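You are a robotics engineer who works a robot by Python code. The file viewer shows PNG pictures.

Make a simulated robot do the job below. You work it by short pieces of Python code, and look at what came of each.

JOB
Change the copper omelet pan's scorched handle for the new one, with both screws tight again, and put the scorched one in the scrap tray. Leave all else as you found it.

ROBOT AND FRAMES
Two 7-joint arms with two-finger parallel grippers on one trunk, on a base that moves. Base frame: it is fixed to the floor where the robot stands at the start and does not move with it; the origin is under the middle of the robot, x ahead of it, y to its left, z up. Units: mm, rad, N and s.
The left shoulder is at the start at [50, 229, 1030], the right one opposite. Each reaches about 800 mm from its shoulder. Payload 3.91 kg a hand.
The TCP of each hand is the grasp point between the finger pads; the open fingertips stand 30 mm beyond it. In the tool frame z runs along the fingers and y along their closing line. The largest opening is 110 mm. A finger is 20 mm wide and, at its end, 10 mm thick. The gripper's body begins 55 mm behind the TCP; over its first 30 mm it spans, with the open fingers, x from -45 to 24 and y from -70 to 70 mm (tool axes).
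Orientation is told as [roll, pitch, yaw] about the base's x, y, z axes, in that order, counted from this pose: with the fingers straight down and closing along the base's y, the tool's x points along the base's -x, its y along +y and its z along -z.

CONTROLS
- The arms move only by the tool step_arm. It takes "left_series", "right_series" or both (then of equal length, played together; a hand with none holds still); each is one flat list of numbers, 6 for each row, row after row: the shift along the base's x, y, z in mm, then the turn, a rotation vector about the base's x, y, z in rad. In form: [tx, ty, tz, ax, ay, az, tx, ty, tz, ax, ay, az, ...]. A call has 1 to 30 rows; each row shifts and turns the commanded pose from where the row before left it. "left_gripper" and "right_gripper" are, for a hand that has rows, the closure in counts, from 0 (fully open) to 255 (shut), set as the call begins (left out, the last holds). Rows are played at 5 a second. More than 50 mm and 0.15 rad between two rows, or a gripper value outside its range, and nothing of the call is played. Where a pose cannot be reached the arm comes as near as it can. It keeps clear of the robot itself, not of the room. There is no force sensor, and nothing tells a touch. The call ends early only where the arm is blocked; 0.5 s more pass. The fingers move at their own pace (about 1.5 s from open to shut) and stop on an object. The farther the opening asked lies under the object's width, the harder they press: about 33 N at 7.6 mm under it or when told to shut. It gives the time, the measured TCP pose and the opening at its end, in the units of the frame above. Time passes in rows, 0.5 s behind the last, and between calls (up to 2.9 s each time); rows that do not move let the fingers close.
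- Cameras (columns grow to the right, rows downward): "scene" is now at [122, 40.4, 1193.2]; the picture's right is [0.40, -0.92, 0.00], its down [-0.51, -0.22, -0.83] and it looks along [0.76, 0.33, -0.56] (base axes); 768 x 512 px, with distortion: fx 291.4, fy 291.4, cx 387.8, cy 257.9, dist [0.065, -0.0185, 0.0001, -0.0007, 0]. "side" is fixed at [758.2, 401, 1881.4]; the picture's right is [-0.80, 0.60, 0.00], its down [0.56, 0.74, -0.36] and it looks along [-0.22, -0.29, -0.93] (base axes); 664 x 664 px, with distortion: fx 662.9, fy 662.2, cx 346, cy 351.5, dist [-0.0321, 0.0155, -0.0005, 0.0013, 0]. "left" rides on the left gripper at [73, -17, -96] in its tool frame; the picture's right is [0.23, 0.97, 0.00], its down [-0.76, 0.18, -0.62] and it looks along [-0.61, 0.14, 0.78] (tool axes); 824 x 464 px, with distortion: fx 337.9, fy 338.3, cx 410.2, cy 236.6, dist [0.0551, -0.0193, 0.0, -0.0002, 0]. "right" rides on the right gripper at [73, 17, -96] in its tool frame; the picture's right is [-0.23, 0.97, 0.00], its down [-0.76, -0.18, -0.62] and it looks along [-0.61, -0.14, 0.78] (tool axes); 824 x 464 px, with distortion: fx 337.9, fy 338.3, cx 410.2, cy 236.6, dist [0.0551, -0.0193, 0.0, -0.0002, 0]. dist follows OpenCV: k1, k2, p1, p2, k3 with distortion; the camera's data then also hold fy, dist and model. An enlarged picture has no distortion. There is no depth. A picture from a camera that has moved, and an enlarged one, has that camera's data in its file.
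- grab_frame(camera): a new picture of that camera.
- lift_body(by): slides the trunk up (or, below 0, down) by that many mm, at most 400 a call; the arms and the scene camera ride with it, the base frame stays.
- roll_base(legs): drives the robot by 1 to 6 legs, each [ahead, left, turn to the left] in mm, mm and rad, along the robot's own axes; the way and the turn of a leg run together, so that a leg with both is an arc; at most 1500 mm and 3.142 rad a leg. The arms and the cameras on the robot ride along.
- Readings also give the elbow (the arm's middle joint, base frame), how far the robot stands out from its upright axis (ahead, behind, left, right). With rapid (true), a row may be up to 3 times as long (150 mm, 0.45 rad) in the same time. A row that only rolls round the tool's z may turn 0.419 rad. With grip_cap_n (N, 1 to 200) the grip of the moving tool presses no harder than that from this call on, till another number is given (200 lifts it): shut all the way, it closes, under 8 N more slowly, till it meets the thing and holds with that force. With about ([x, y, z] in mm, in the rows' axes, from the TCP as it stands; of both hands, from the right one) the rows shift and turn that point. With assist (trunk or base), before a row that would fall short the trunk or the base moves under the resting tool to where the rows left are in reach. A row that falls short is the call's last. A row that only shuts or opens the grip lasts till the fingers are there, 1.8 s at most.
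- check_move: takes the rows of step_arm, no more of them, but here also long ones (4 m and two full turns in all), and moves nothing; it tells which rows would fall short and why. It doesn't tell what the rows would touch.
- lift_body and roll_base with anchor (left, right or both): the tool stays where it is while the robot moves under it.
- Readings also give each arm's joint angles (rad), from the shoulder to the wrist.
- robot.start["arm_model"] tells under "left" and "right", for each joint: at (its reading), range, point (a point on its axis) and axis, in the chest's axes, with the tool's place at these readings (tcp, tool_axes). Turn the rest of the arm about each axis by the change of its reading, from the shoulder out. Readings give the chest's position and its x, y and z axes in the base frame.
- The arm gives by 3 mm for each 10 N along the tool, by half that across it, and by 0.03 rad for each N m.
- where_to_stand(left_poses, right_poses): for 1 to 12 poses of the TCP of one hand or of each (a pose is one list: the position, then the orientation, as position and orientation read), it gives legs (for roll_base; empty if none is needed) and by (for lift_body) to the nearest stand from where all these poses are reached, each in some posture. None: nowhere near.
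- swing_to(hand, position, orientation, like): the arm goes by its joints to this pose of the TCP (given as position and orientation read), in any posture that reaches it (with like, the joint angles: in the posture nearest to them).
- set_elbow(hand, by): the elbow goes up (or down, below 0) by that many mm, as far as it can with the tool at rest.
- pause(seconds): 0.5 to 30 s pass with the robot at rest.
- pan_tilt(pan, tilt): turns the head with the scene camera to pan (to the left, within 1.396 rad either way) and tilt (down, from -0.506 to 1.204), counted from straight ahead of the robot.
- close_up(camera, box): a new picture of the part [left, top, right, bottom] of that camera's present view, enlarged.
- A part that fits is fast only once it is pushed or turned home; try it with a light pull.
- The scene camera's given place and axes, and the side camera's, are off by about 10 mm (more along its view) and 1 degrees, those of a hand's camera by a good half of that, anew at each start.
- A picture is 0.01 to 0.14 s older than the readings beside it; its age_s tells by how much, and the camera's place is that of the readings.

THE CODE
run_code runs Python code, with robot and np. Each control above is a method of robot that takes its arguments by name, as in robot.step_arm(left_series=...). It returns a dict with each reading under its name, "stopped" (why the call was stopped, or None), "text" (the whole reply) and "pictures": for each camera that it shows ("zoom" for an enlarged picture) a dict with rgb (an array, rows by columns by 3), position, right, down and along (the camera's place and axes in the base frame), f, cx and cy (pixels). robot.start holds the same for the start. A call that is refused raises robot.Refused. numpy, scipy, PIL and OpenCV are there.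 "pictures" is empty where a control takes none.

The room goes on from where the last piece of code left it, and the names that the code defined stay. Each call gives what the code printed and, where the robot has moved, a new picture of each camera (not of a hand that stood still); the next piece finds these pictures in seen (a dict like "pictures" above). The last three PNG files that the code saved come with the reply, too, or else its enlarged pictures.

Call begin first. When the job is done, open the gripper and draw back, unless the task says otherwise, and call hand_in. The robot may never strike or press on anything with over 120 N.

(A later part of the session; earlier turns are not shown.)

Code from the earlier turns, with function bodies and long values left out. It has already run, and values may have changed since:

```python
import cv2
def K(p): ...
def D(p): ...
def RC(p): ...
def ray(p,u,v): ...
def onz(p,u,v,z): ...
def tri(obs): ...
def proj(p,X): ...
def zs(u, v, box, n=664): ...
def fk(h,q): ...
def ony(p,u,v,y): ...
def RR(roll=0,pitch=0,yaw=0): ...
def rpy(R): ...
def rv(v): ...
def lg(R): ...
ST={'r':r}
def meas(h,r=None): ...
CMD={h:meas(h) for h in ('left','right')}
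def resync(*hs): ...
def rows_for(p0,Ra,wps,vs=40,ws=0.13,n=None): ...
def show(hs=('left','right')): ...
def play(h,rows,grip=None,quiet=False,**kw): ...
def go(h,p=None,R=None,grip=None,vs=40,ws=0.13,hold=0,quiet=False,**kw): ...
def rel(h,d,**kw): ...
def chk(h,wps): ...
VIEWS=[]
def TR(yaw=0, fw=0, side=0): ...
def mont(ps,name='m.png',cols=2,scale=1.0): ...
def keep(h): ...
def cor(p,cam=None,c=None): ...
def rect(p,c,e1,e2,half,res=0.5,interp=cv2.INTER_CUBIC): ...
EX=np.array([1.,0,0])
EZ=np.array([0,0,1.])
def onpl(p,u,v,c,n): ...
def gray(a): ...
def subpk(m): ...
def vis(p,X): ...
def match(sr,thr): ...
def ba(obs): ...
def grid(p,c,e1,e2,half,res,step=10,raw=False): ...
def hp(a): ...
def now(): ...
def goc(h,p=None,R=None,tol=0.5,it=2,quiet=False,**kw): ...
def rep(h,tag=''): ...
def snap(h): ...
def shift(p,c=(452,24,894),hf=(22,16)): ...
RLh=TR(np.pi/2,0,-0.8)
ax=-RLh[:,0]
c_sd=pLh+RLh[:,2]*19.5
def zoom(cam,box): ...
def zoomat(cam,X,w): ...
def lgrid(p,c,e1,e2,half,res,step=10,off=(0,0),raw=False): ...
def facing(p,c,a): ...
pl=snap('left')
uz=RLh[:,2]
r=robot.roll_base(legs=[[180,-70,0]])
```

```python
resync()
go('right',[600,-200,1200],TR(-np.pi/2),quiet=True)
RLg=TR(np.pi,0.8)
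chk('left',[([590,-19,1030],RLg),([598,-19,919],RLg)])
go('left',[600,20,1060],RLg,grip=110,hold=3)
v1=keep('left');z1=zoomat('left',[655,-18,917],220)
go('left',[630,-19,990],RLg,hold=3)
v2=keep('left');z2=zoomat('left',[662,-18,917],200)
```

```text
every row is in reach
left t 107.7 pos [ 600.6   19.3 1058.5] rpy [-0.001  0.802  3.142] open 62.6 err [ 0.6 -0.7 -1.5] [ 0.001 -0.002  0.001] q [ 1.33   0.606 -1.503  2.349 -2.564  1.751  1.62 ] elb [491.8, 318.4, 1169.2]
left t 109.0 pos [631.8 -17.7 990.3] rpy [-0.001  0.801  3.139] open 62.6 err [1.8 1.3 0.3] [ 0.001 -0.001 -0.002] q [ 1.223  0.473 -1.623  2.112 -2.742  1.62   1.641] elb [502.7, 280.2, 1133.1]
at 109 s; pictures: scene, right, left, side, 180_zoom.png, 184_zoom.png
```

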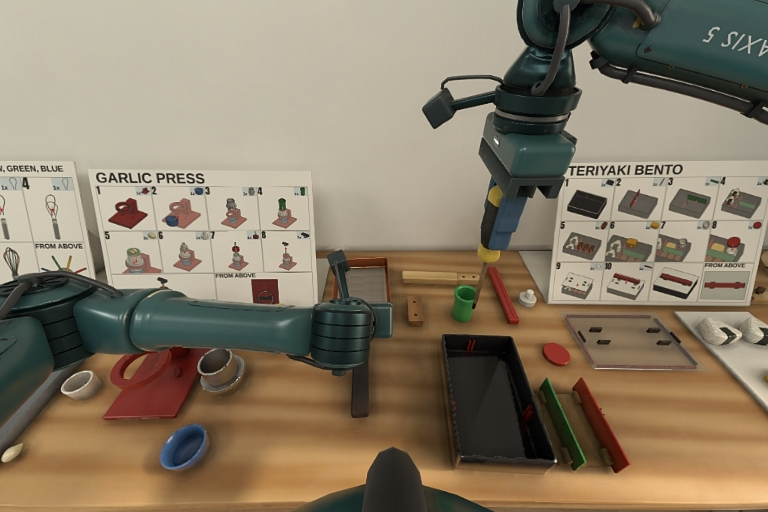

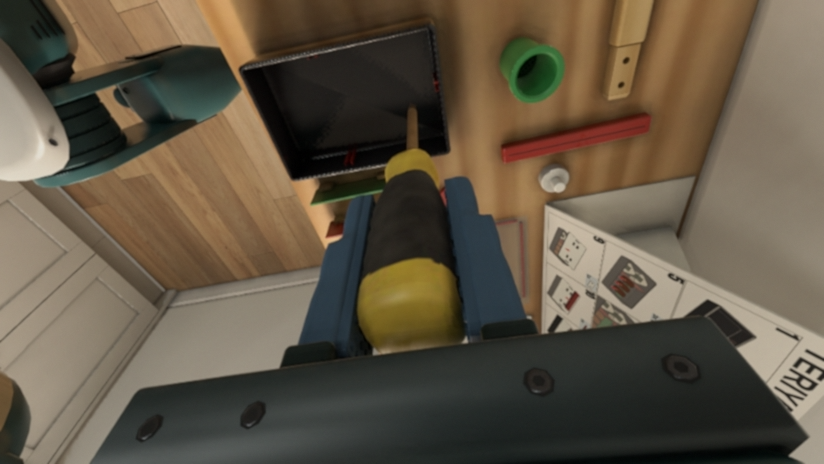

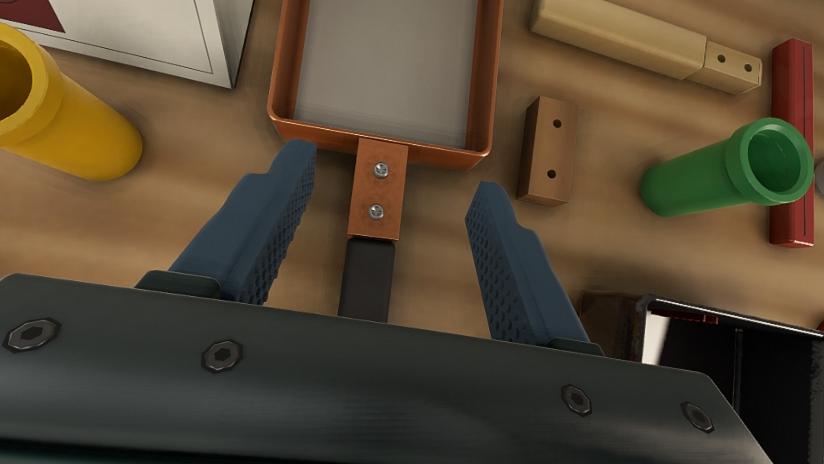

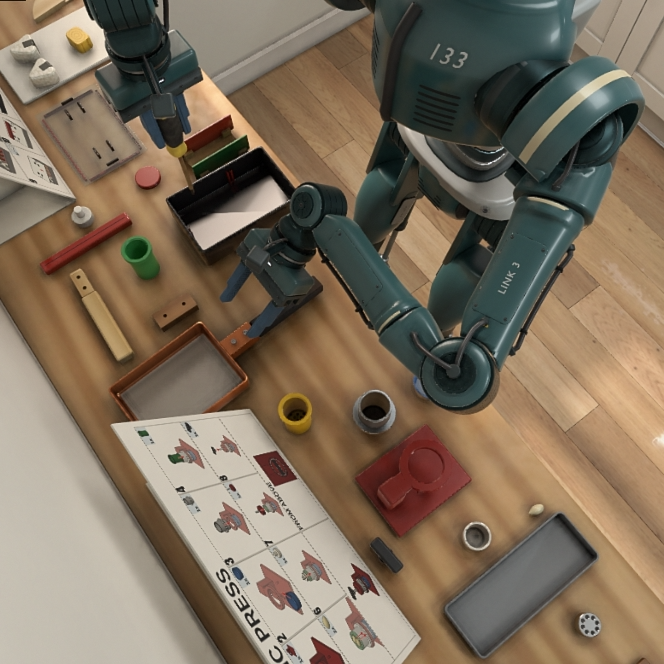

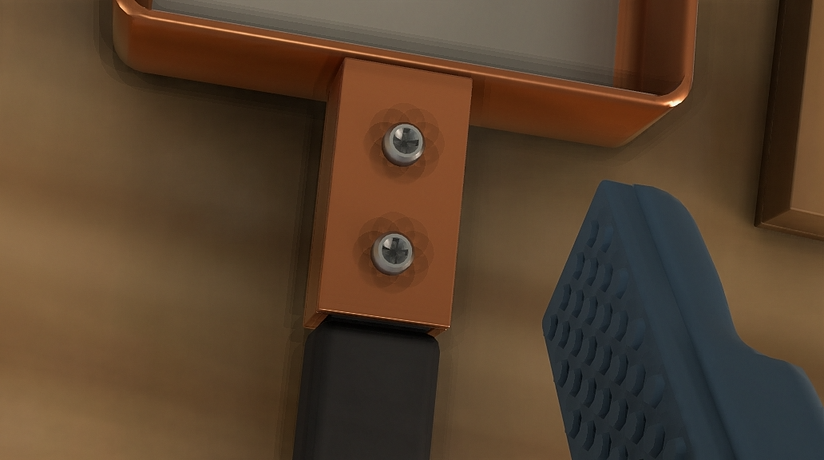

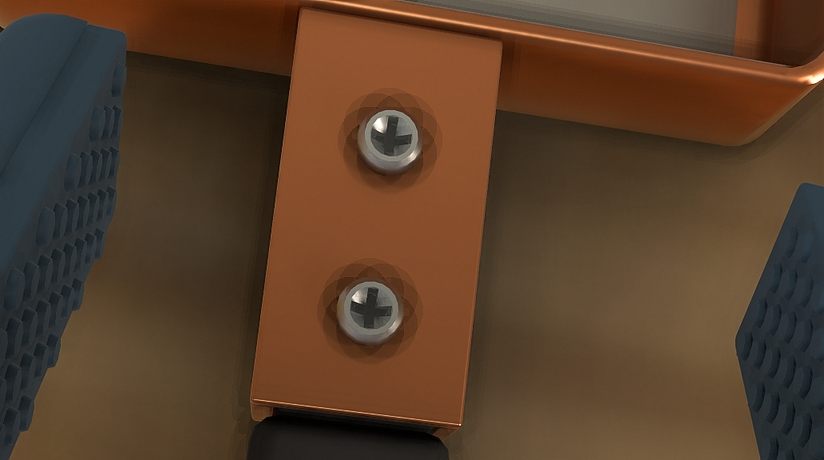

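```python
go('left',[620,40,1030],TR(np.pi/2+0.3,0.25,-1.1),hold=3)
v3=keep('left');z3=zoomat('left',[640,-18,910],260)
go('left',[640,-50,1010],TR(np.pi+0.7,0.9,0),hold=3)
v4=keep('left');z4=zoomat('left',[662,-18,910],220)
zs_=zoomat('side',[662,-18,915],110)
```

```text
left t 111.8 pos [ 621.3   41.6 1029.8] rpy [0.335 1.089 2.233] open 62.6 err [ 1.3  1.6 -0.2] [-0.001 -0.004  0.007] q [ 2.002  0.873 -2.548  2.002 -2.466 -0.339  0.913] elb [429.4, 388.0, 1303.8]
left t 114.2 pos [ 632.3   -9.7 1019.9] rpy [ 0.73   0.88  -2.861] open 62.6 err [-7.7 40.3  9.9] [ 0.109 -0.219 -0.684] q [ 0.396  0.592 -0.756  2.26  -2.862  1.059  1.026] elb [350.0, 319.6, 992.5]
at 114 s; pictures: scene, left, side, 189_zoom.png, 193_zoom.png, 195_zoom.png
```

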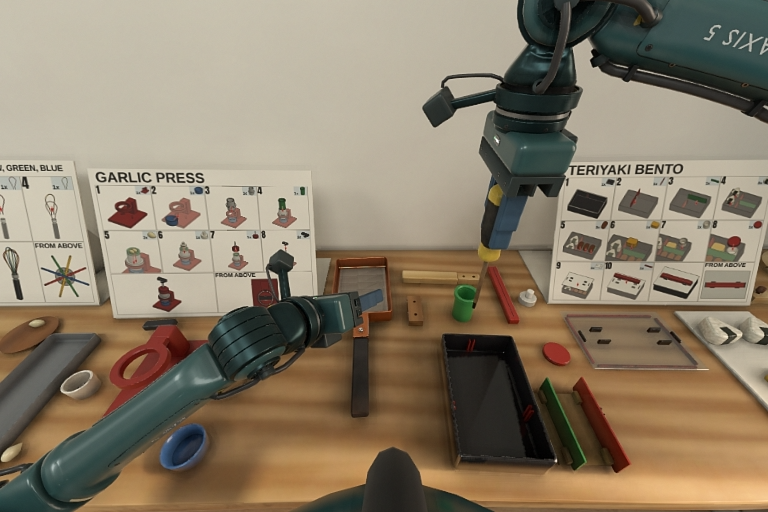

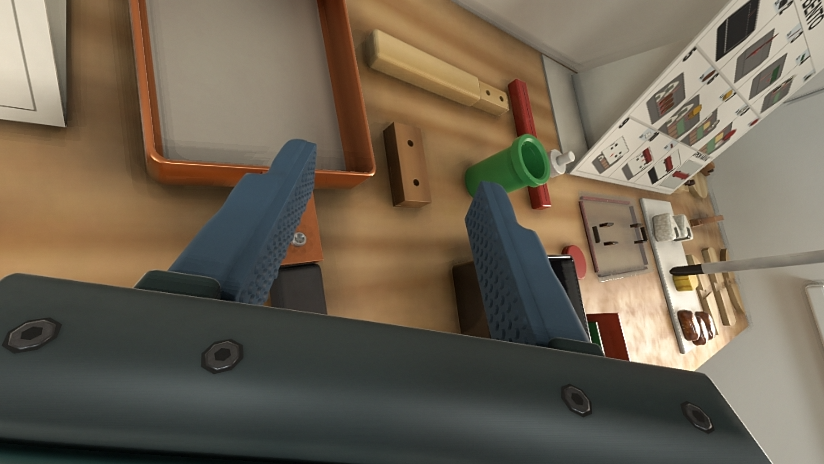

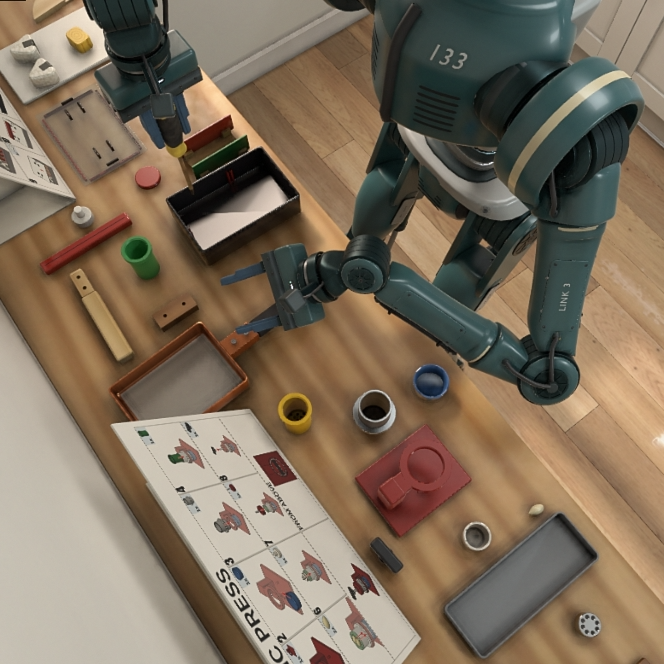

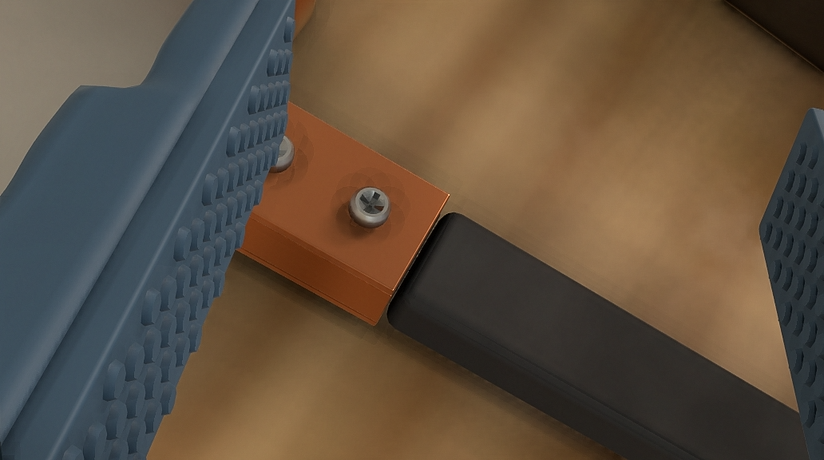

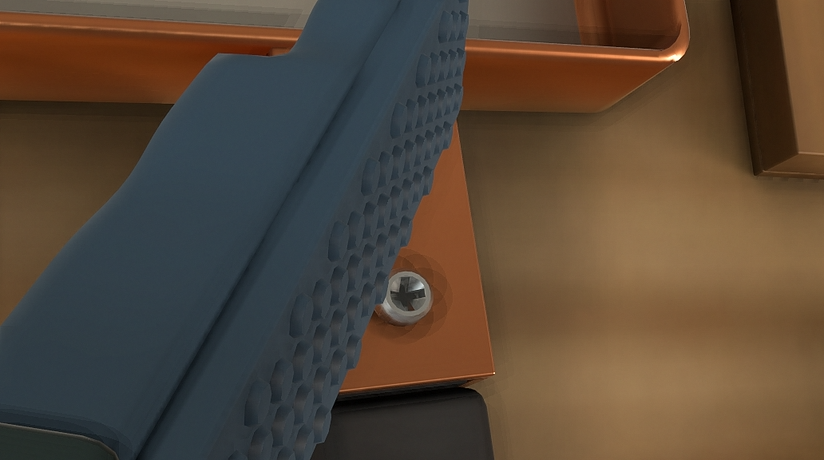

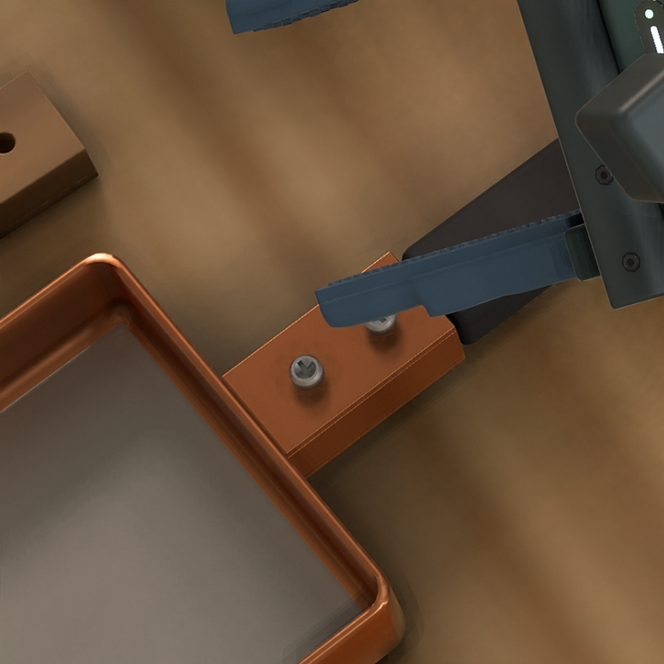

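```python
print(ST['r']['text'])
def T3(*o): 
    x,e=tri([(cor(p),u,v) for p,u,v in o]);print(x,e);return x
s1=T3((z1,393,250),(z2,371,311),(z3,371,203),(z4,408,294))
s2=T3((z1,405,139),(z2,391,136),(zs_,306,369))
cL=T3((z1,317,310),(z2,252,400),(z3,393,291),(zs_,456,327))
cR=T3((z1,451,326),(z2,462,425),(z3,449,195),(z4,494,374),(zs_,390,252))
cLb=T3((z1,304,328),(z3,376,325),(zs_,465,360))
```

```text
t: 114.2
left_position: [632.3, -9.7, 1019.9]
left_orientation: [0.73, 0.88, -2.861]
left_opening: 62.6
left_joint angles: [0.396, 0.592, -0.756, 2.26, -2.862, 1.059, 1.026]
left_elbow: [350.0, 319.6, 992.5]
left hand out of reach, approached as far as the arm can: row 8 (row 8: joint 5 at its end (1 is at the shoulder); short by 5.0 mm and 0.087 rad)
right_position: [600.9, -198.9, 1200.2]
right_orientation: [0.002, 0.001, -1.575]
right_opening: 29.1
right_joint angles: [1.911, 0.625, -1.491, 1.782, -1.237, 1.778, -0.368]
right_elbow: [478.2, -464.0, 1322.0]
left joints allow a turn about the tool's z of: [4.014, -2.618]
trunk travel left (down, up): [-453.0, 50.0]
robot x, y, heading: [183.1, -74.3, -0.004]
stands out: [489.0, 295.0, 462.0, 455.0]
chest position: [182.2, -70.8, 1231.4]
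chest axes: [[1.0, -0.0034, 0.0], [0.0034, 1.0, 0.0001], [0.0, -0.0001, 1.0]]
head pan, tilt: [0.002, 0.7]
[649.512 -14.333 918.296] [0.235 0.21  0.388 0.288]
[673.799 -12.858 917.683] [0.166 0.197 0.361]
[635.121  -1.121 913.464] [0.135 0.636 0.464 0.39 ]
[637.044 -29.546 913.319] [0.377 0.49  0.561 0.054 0.421]
[634.998  -1.759 889.88 ] [0.233 0.861 0.69 ]
at 114 s; pictures: none, as the robot has not moved
```

```python
def play(h,rows,grip=None,quiet=False,check=True,**kw):
    for i in range(0,len(rows),30):
        ch=rows[i:i+30]
        a={h+'_series':[float(x) for x in np.ravel(ch)]}
        if check and np.abs(np.sum(ch,0)/[10,10,10,.1,.1,.1]).max()>1:
            t=robot.check_move(**a)['text']
            if 'every row is in reach' not in t: raise RuntimeError(t)
        if grip is not None: a[h+'_gripper']=int(grip)
        r=robot.step_arm(**a,**kw); ST['r']=r
        p,R=CMD[h]
        for w in ch: p=p+w[:3];R=rv(w[3:])@R
        CMD[h]=(p,R)
        if r['stopped'] or 'out of reach' in r['text']:
            print('STOPPED',r['stopped']);print(r['text']);resync(h);raise RuntimeError('stopped')
    if not quiet: show((h,))
    return r
resync('left')
r=robot.set_elbow(hand='left',by=150);ST['r']=r;show(('left',))
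rel('left',[0,0,30],hold=1)
```

```text
left t 114.6 pos [ 632.3  -10.  1020.1] rpy [ 0.73   0.879 -2.86 ] open 62.6 err [ 0.  -0.3  0.2] [-0.     0.001  0.001] q [ 0.396  0.592 -0.757  2.26  -2.862  1.058  1.026] elb [350.0, 319.6, 992.5]
left t 115.3 pos [ 631.7  -10.1 1048.2] rpy [ 0.729  0.879 -2.859] open 62.6 err [-0.6 -0.4 -1.7] [0.    0.001 0.003] q [ 0.459  0.578 -0.731  2.3   -2.803  1.15   1.026] elb [365.7, 316.2, 998.8]
at 115 s; pictures: scene, left, side
```

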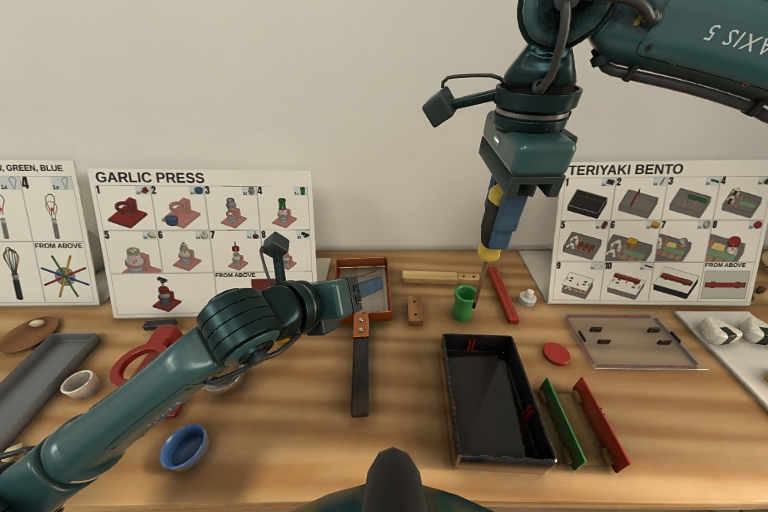

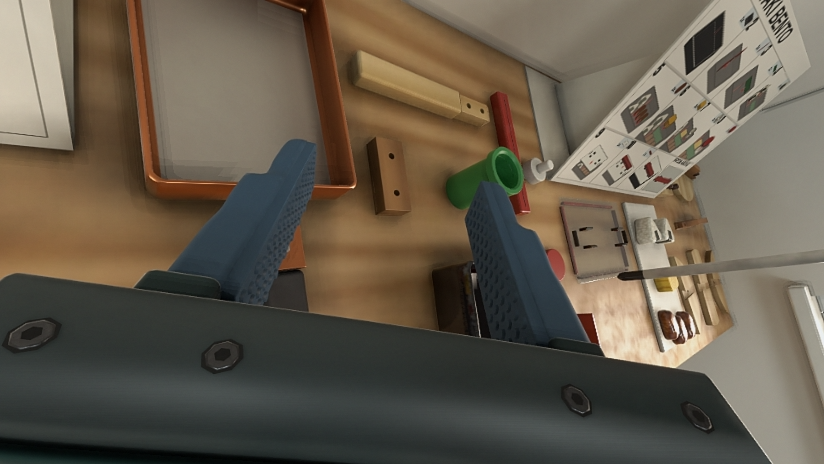

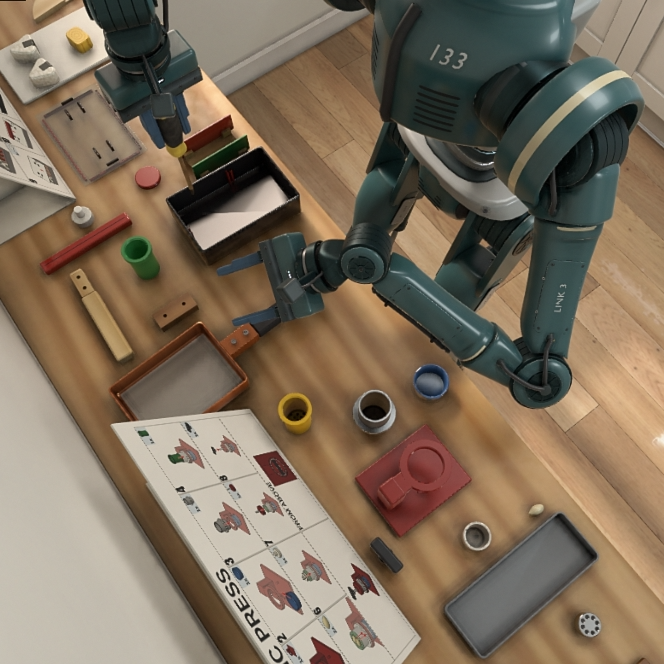

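```python
go('left',[600,0,1070],TR(np.pi,0.5),hold=3)
PY=0.063
ua=np.array([np.cos(PY),np.sin(PY),0]);va=np.array([-np.sin(PY),np.cos(PY),0])
RLg=rv([0,0,PY])@TR(np.pi,0.78)
ims=[lgrid(p,[s1[0],s1[1],z],-va,-ua,(25,105),0.25,off=(0,55)) for p,z in ((VIEWS[9],913),(VIEWS[18],913),(VIEWS[21],913),(v1,913))]
ims+=[lgrid(v3,s1*[1,1,0]+va*13+EZ*900,-EZ,-ua,(25,105),0.25,off=(0,55))]
mont(ims,cols=5)
```

```text
left t 117.2 pos [ 599.9    0.8 1068.9] rpy [ 0.     0.496 -3.137] open 62.6 err [-0.1  0.8 -1.1] [-0.     0.004  0.005] q [ 1.056  0.414 -1.045  2.176 -2.375  2.005  1.328] elb [489.1, 268.4, 1098.7]
at 117 s; pictures: scene, left, side, m.png
```

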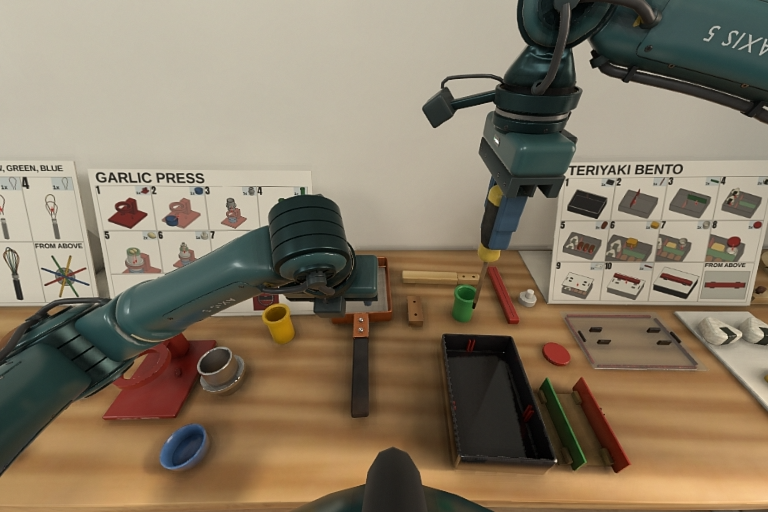

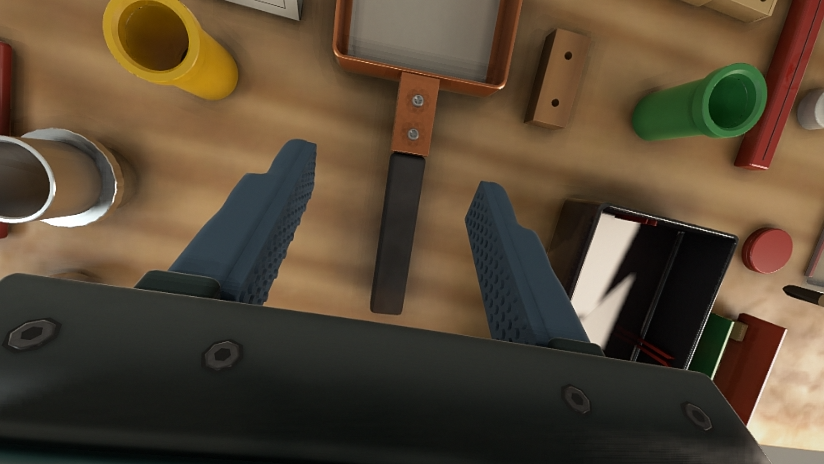

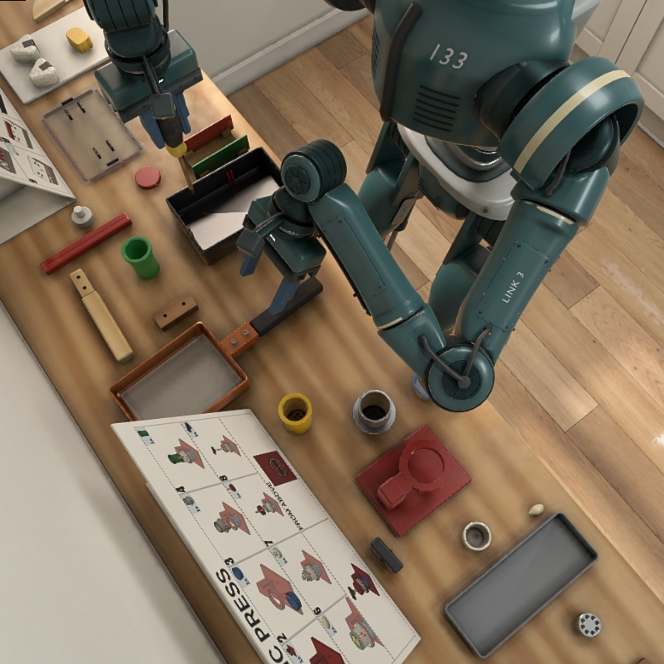

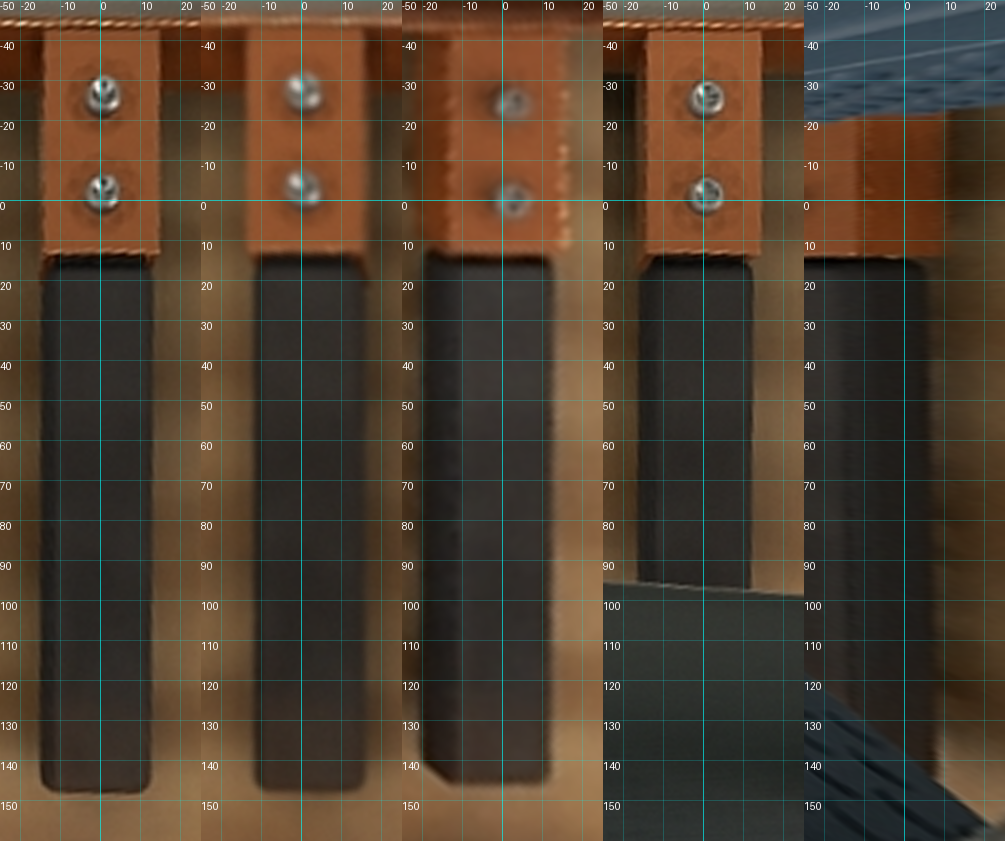

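```python
go('left',[600,-17,1010],RLg,hold=2)
r=robot.set_elbow(hand='left',by=60);ST['r']=r;show(('left',))
pG=np.array([s1[0],s1[1],0])-ua*49+EZ*919;print(pG)
go('left',pG+[0,0,35],RLg,vs=15,hold=3,grip=130)
va1=keep('left')
mont([lgrid(va1,[s1[0],s1[1],913],-va,-ua,(45,50),0.125,off=(0,15))])
```

```text
left t 118.3 pos [ 599.8  -17.8 1008. ] rpy [-0.002  0.782 -3.075] open 62.6 err [-0.2 -0.8 -2. ] [ 0.002 -0.002  0.005] q [ 1.117  0.435 -1.485  2.206 -2.759  1.836  1.621] elb [492.6, 268.9, 1104.7]
left t 119.2 pos [ 599.8  -17.9 1008.2] rpy [-0.002  0.78  -3.077] open 62.6 err [-0.2 -0.9 -1.8] [0.001 0.    0.003] q [ 1.365  0.428 -1.721  2.204 -2.611  1.726  1.84 ] elb [515.9, 269.1, 1172.5]
[600.609 -17.418 919.   ]
left t 120.6 pos [600.6 -17.4 951.4] rpy [-0.002  0.78  -3.077] open 53.7 err [-0.009  0.018 -2.6  ] [0.001 0.    0.003] q [ 1.337  0.401 -1.881  2.126 -2.712  1.625  1.936] elb [514.2, 262.2, 1156.7]
at 121 s; pictures: scene, left, side, m.png
```

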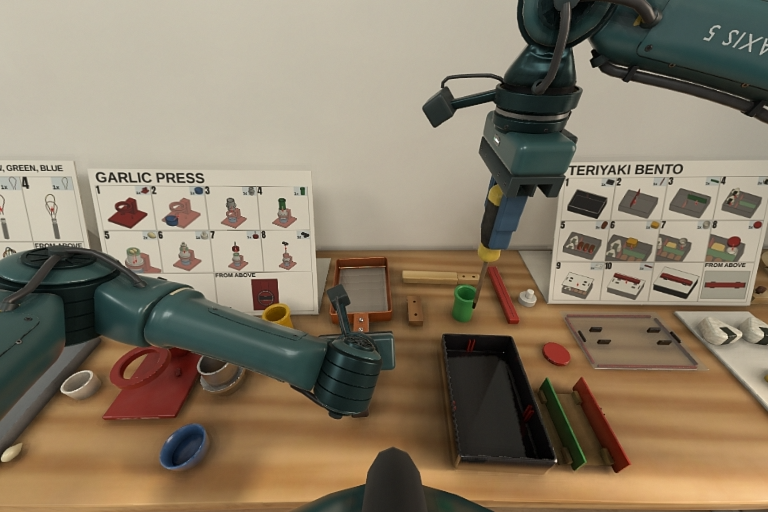

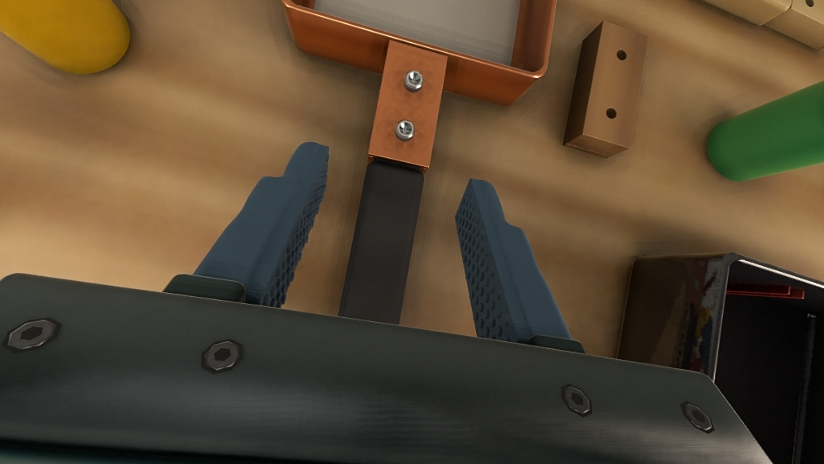

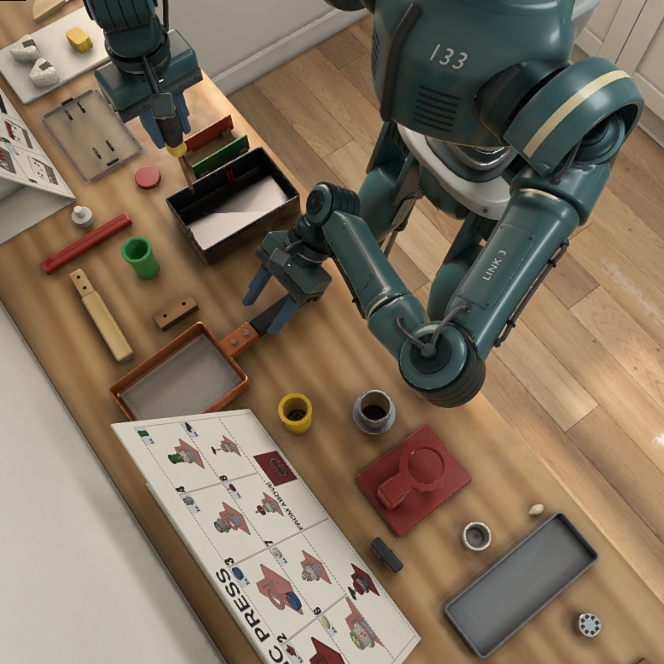

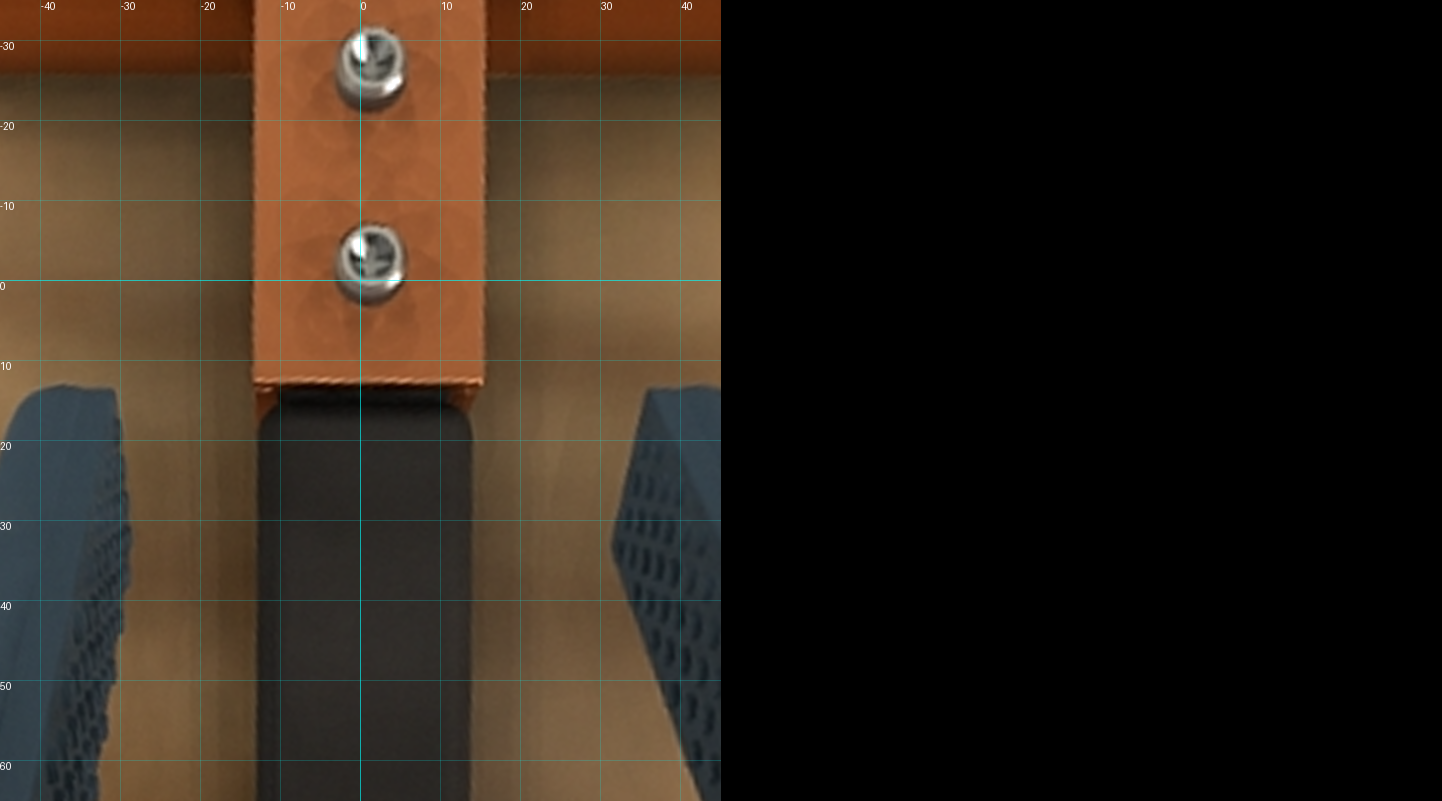

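```python
pG=np.array([s1[0],s1[1],0])-ua*46-va*0.5+EZ*920.5
go('left',pG,RLg,vs=8,hold=3)
go('left',grip=255,hold=8)
va1=keep('left');z1=zoomat('left',[662,-14,917],200)
```

```text
left t 122.3 pos [602.2 -18.4 918.9] rpy [-0.002  0.778 -3.077] open 53.7 err [-1.434 -0.672 -1.6  ] [0.001 0.002 0.003] q [ 1.278  0.387 -1.923  2.054 -2.786  1.574  1.95 ] elb [513.4, 255.1, 1140.1]
left t 124.7 pos [602.3 -18.3 919. ] rpy [-0.002  0.78  -3.077] open 27.1 err [-1.334 -0.572 -1.5  ] [0.001 0.    0.003] q [ 1.278  0.387 -1.923  2.054 -2.786  1.574  1.95 ] elb [514.9, 257.8, 1139.0]
at 125 s; pictures: scene, left, side, 216_zoom.png
```

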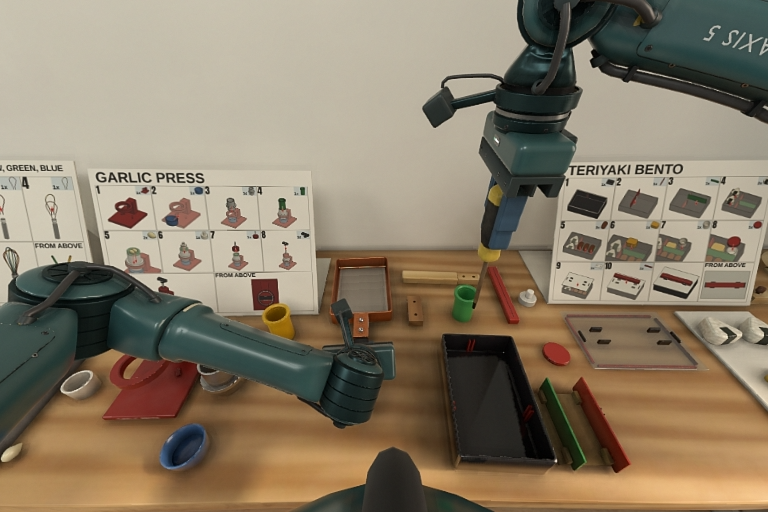

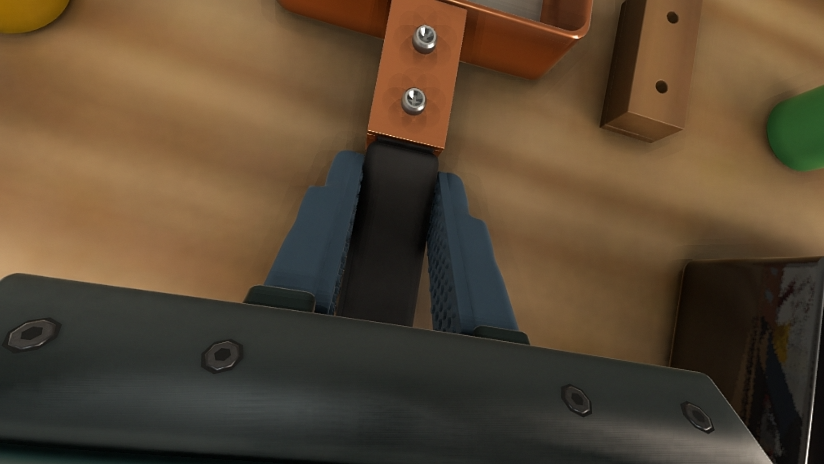

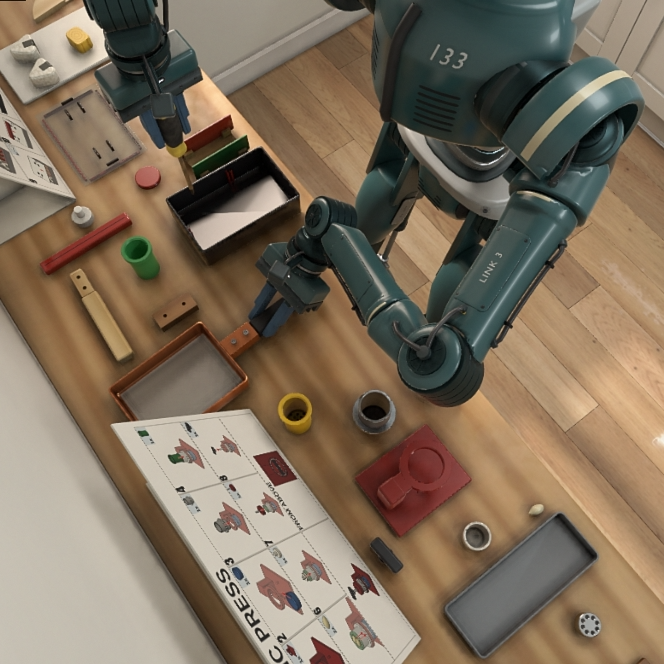

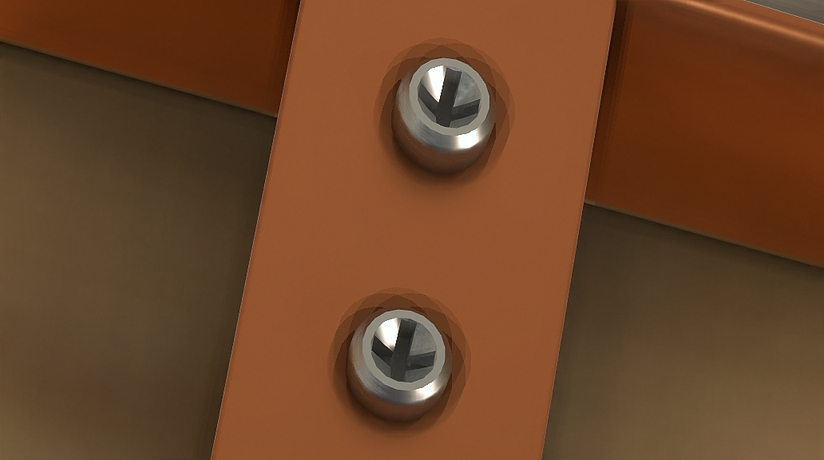

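```python
go('right',[660,-60,1150],TR(PY-np.pi/2),quiet=True)
go('right',[s1[0]+3,s1[1],1101],TR(PY-np.pi/2),vs=15,hold=3)
print(ST['r']['text'])
z1=zoomat('left',s1+[0,0,12],200);z2=zoomat('side',s1+[0,0,12],110);z3=zoomat('scene',s1+[0,0,12],128)
```

```text
right t 128.0 pos [ 653.8  -14.5 1101.6] rpy [ 0.002 -0.006 -1.505] open 29.1 err [ 1.288 -0.167  0.6  ] [-0.006 -0.002  0.003] q [ 1.73   0.031 -1.611  1.281 -1.412  1.587 -0.391] elb [538.6, -290.8, 1286.7]
t: 128.0
left_position: [602.4, -18.3, 919.0]
left_orientation: [-0.002, 0.78, -3.077]
left_opening: 27.1
left_joint angles: [1.271, 0.386, -1.93, 2.046, -2.794, 1.567, 1.953]
left_elbow: [511.7, 255.2, 1143.5]
right_position: [653.8, -14.5, 1101.6]
right_orientation: [0.002, -0.006, -1.505]
right_opening: 29.1
right_joint angles: [1.73, 0.031, -1.611, 1.281, -1.412, 1.587, -0.391]
right_elbow: [538.6, -290.8, 1286.7]
right joints allow a turn about the tool's z of: [3.491, -2.618]
trunk travel left (down, up): [-453.0, 50.0]
robot x, y, heading: [183.1, -74.3, -0.004]
stands out: [529.0, 295.0, 391.0, 295.0]
chest position: [181.4, -70.7, 1236.5]
chest axes: [[1.0, -0.0034, -0.0001], [0.0034, 1.0, -0.0001], [0.0001, 0.0001, 1.0]]
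head pan, tilt: [0.002, 0.7]
at 128 s; pictures: scene, right, side, 223_zoom.png, 225_zoom.png, 227_zoom.png
```

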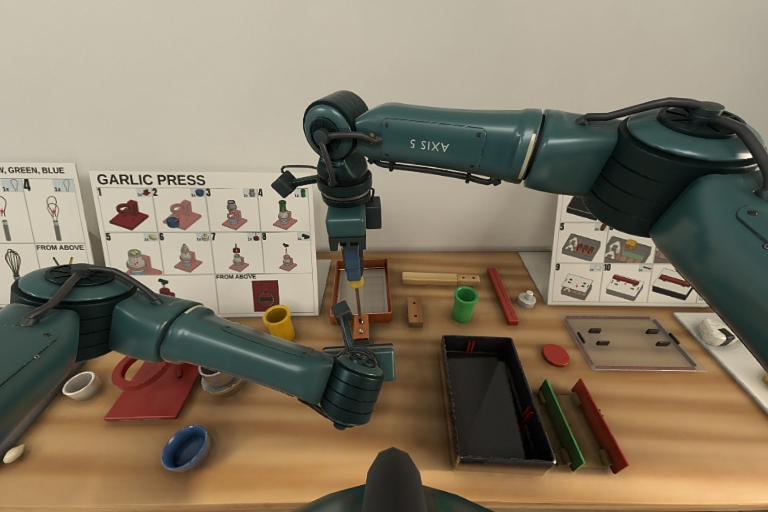

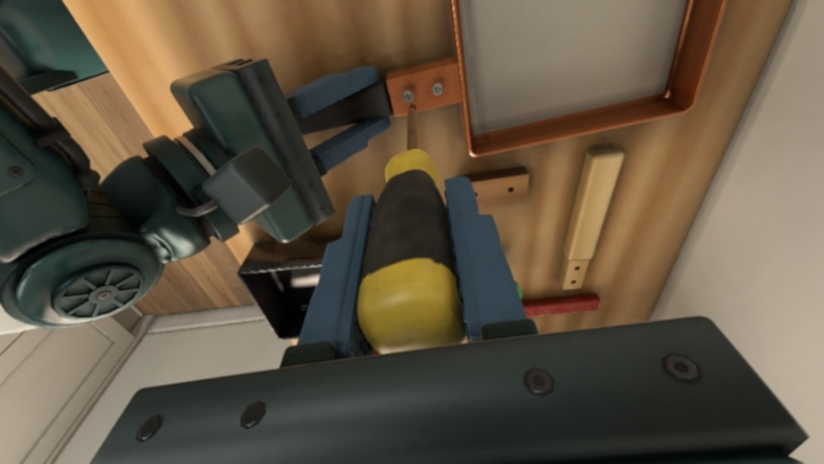

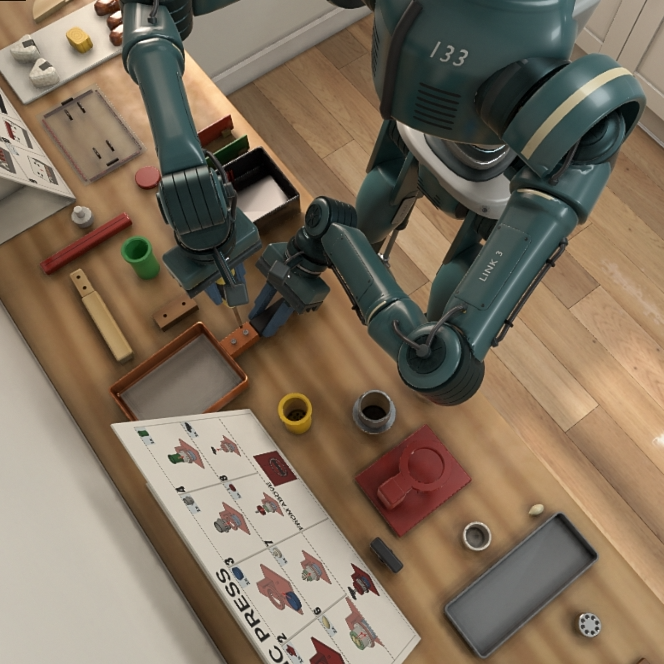

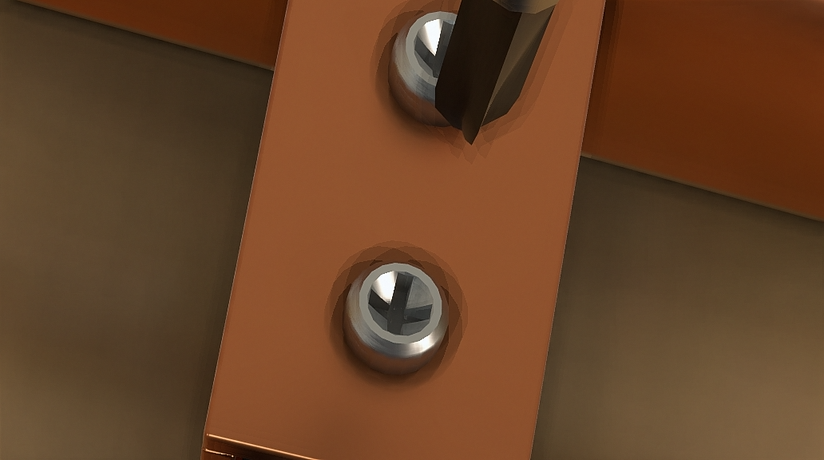

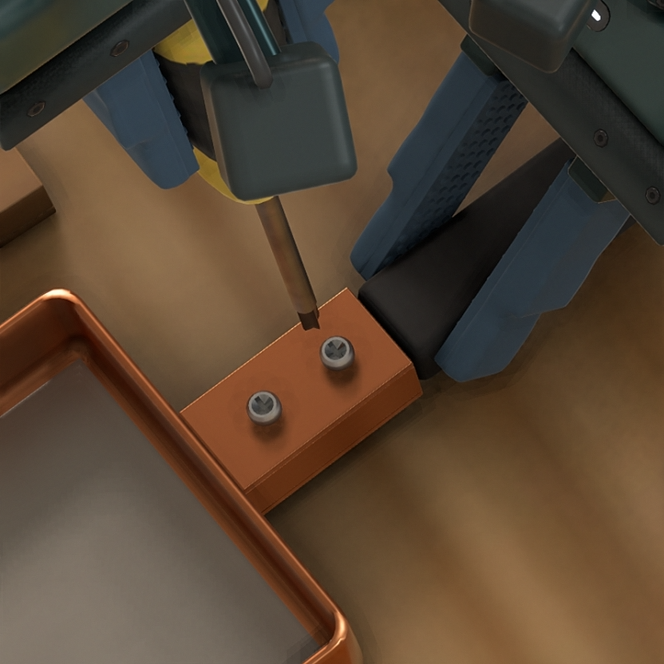

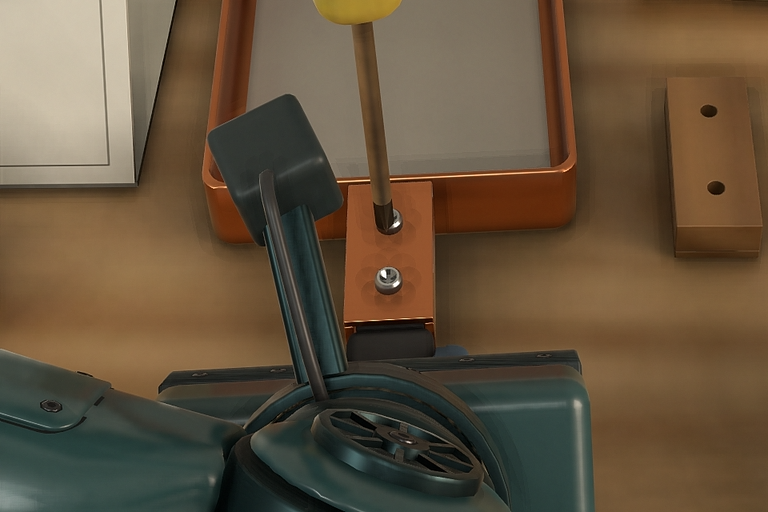

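```python
def anchor(p,X,uv):
    q=cor(p);o,d=ray(q,*uv);X=np.array(X,float);e=(X-o)-((X-o)@d)*d
    q['position']=q['position']+e;return q
qs=[anchor(z1,s1,(400,303)),anchor(z2,s1,(337,350)),anchor(z3,s1,(388,275.5))]
print(tri([(qs[0],470,143),(qs[1],314,329),(qs[2],385,232)]))
YAW={'y':PY-np.pi/2}
def roll(h,dy,step=0.35,dz=0,hold=1,quiet=True,**kw):
    n=max(1,int(np.ceil(abs(dy)/step)));z=CMD[h][1][:,2]
    rows=[np.r_[0,0,dz/n,-z*dy/n]]*n+[np.zeros(6)]*hold
    r=play(h,rows,quiet=quiet,check=False,**kw)
    if h=='right':YAW['y']+=dy
    return r
go('right',[s1[0]+2,s1[1],1092],hold=2)
def boxat(cam,X,w):
    p=cor(snap(cam));u,v=proj(p,X)[0];H,Wd=p['rgb'].shape[:2];h=w*H/Wd
    u=np.clip(u,w/2,Wd-w/2);v=np.clip(v,h/2,H-h/2);return [u-w/2,v-h/2,u+w/2,v+h/2]
BL=boxat('left',s1+[0,0,8],150);BS=boxat('side',s1,110)
roll('right',-np.pi,hold=2)
RUN=[]
for k in range(4):
    if k: roll('right',np.pi/2,hold=2)
    show(('right',));RUN.append((YAW['y'],meas('right'),zoom('left',BL),zoom('side',BS)))
mont([x[2]['rgb'][:,212:612] for x in RUN]+[cv2.resize(x[3]['rgb'][232:432,232:432],None,fx=2,fy=2,interpolation=cv2.INTER_CUBIC) for x in RUN],cols=4)
```

```text
(array([652.918, -14.861, 936.38 ]), array([0.545, 0.2  , 0.621]))
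right t 128.7 pos [ 651.4  -13.1 1092. ] rpy [ 0.    -0.006 -1.505] open 29.1 err [-0.112  1.233  0.   ] [-0.006 -0.     0.003] q [ 1.714  0.035 -1.621  1.292 -1.422  1.571 -0.386] elb [535.7, -291.4, 1279.5]
right t 131.1 pos [ 653.   -13.  1092.3] rpy [0.001 0.005 1.638] open 29.1 err [1.488 1.333 0.3  ] [-0.005  0.001  0.004] q [ 1.831  0.021 -1.782  1.29  -1.264  1.454  2.723] elb [531.2, -289.5, 1312.5]
right t 132.6 pos [ 651.7  -14.6 1092.7] rpy [ 0.003 -0.001 -3.079] open 29.1 err [ 0.188 -0.267  0.7  ] [-0.003  0.001 -0.   ] q [ 1.756  0.033 -1.681  1.295 -1.367  1.527  1.182] elb [538.2, -293.3, 1292.2]
right t 134.1 pos [ 650.1  -14.1 1092.8] rpy [ 0.005  0.    -1.508] open 29.1 err [-1.412  0.233  0.8  ] [ 0.    -0.005 -0.   ] q [ 1.705  0.04  -1.606  1.3   -1.438  1.578 -0.379] elb [539.1, -292.3, 1276.5]
right t 135.6 pos [ 651.6  -13.7 1091.2] rpy [-0.001 -0.002  0.062] open 29.1 err [ 0.088  0.633 -0.8  ] [-0.001 -0.002 -0.001] q [ 1.669  0.04  -1.557  1.297 -1.485  1.614 -1.95 ] elb [541.2, -291.7, 1267.7]
at 136 s; pictures: scene, right, side, m.png
```

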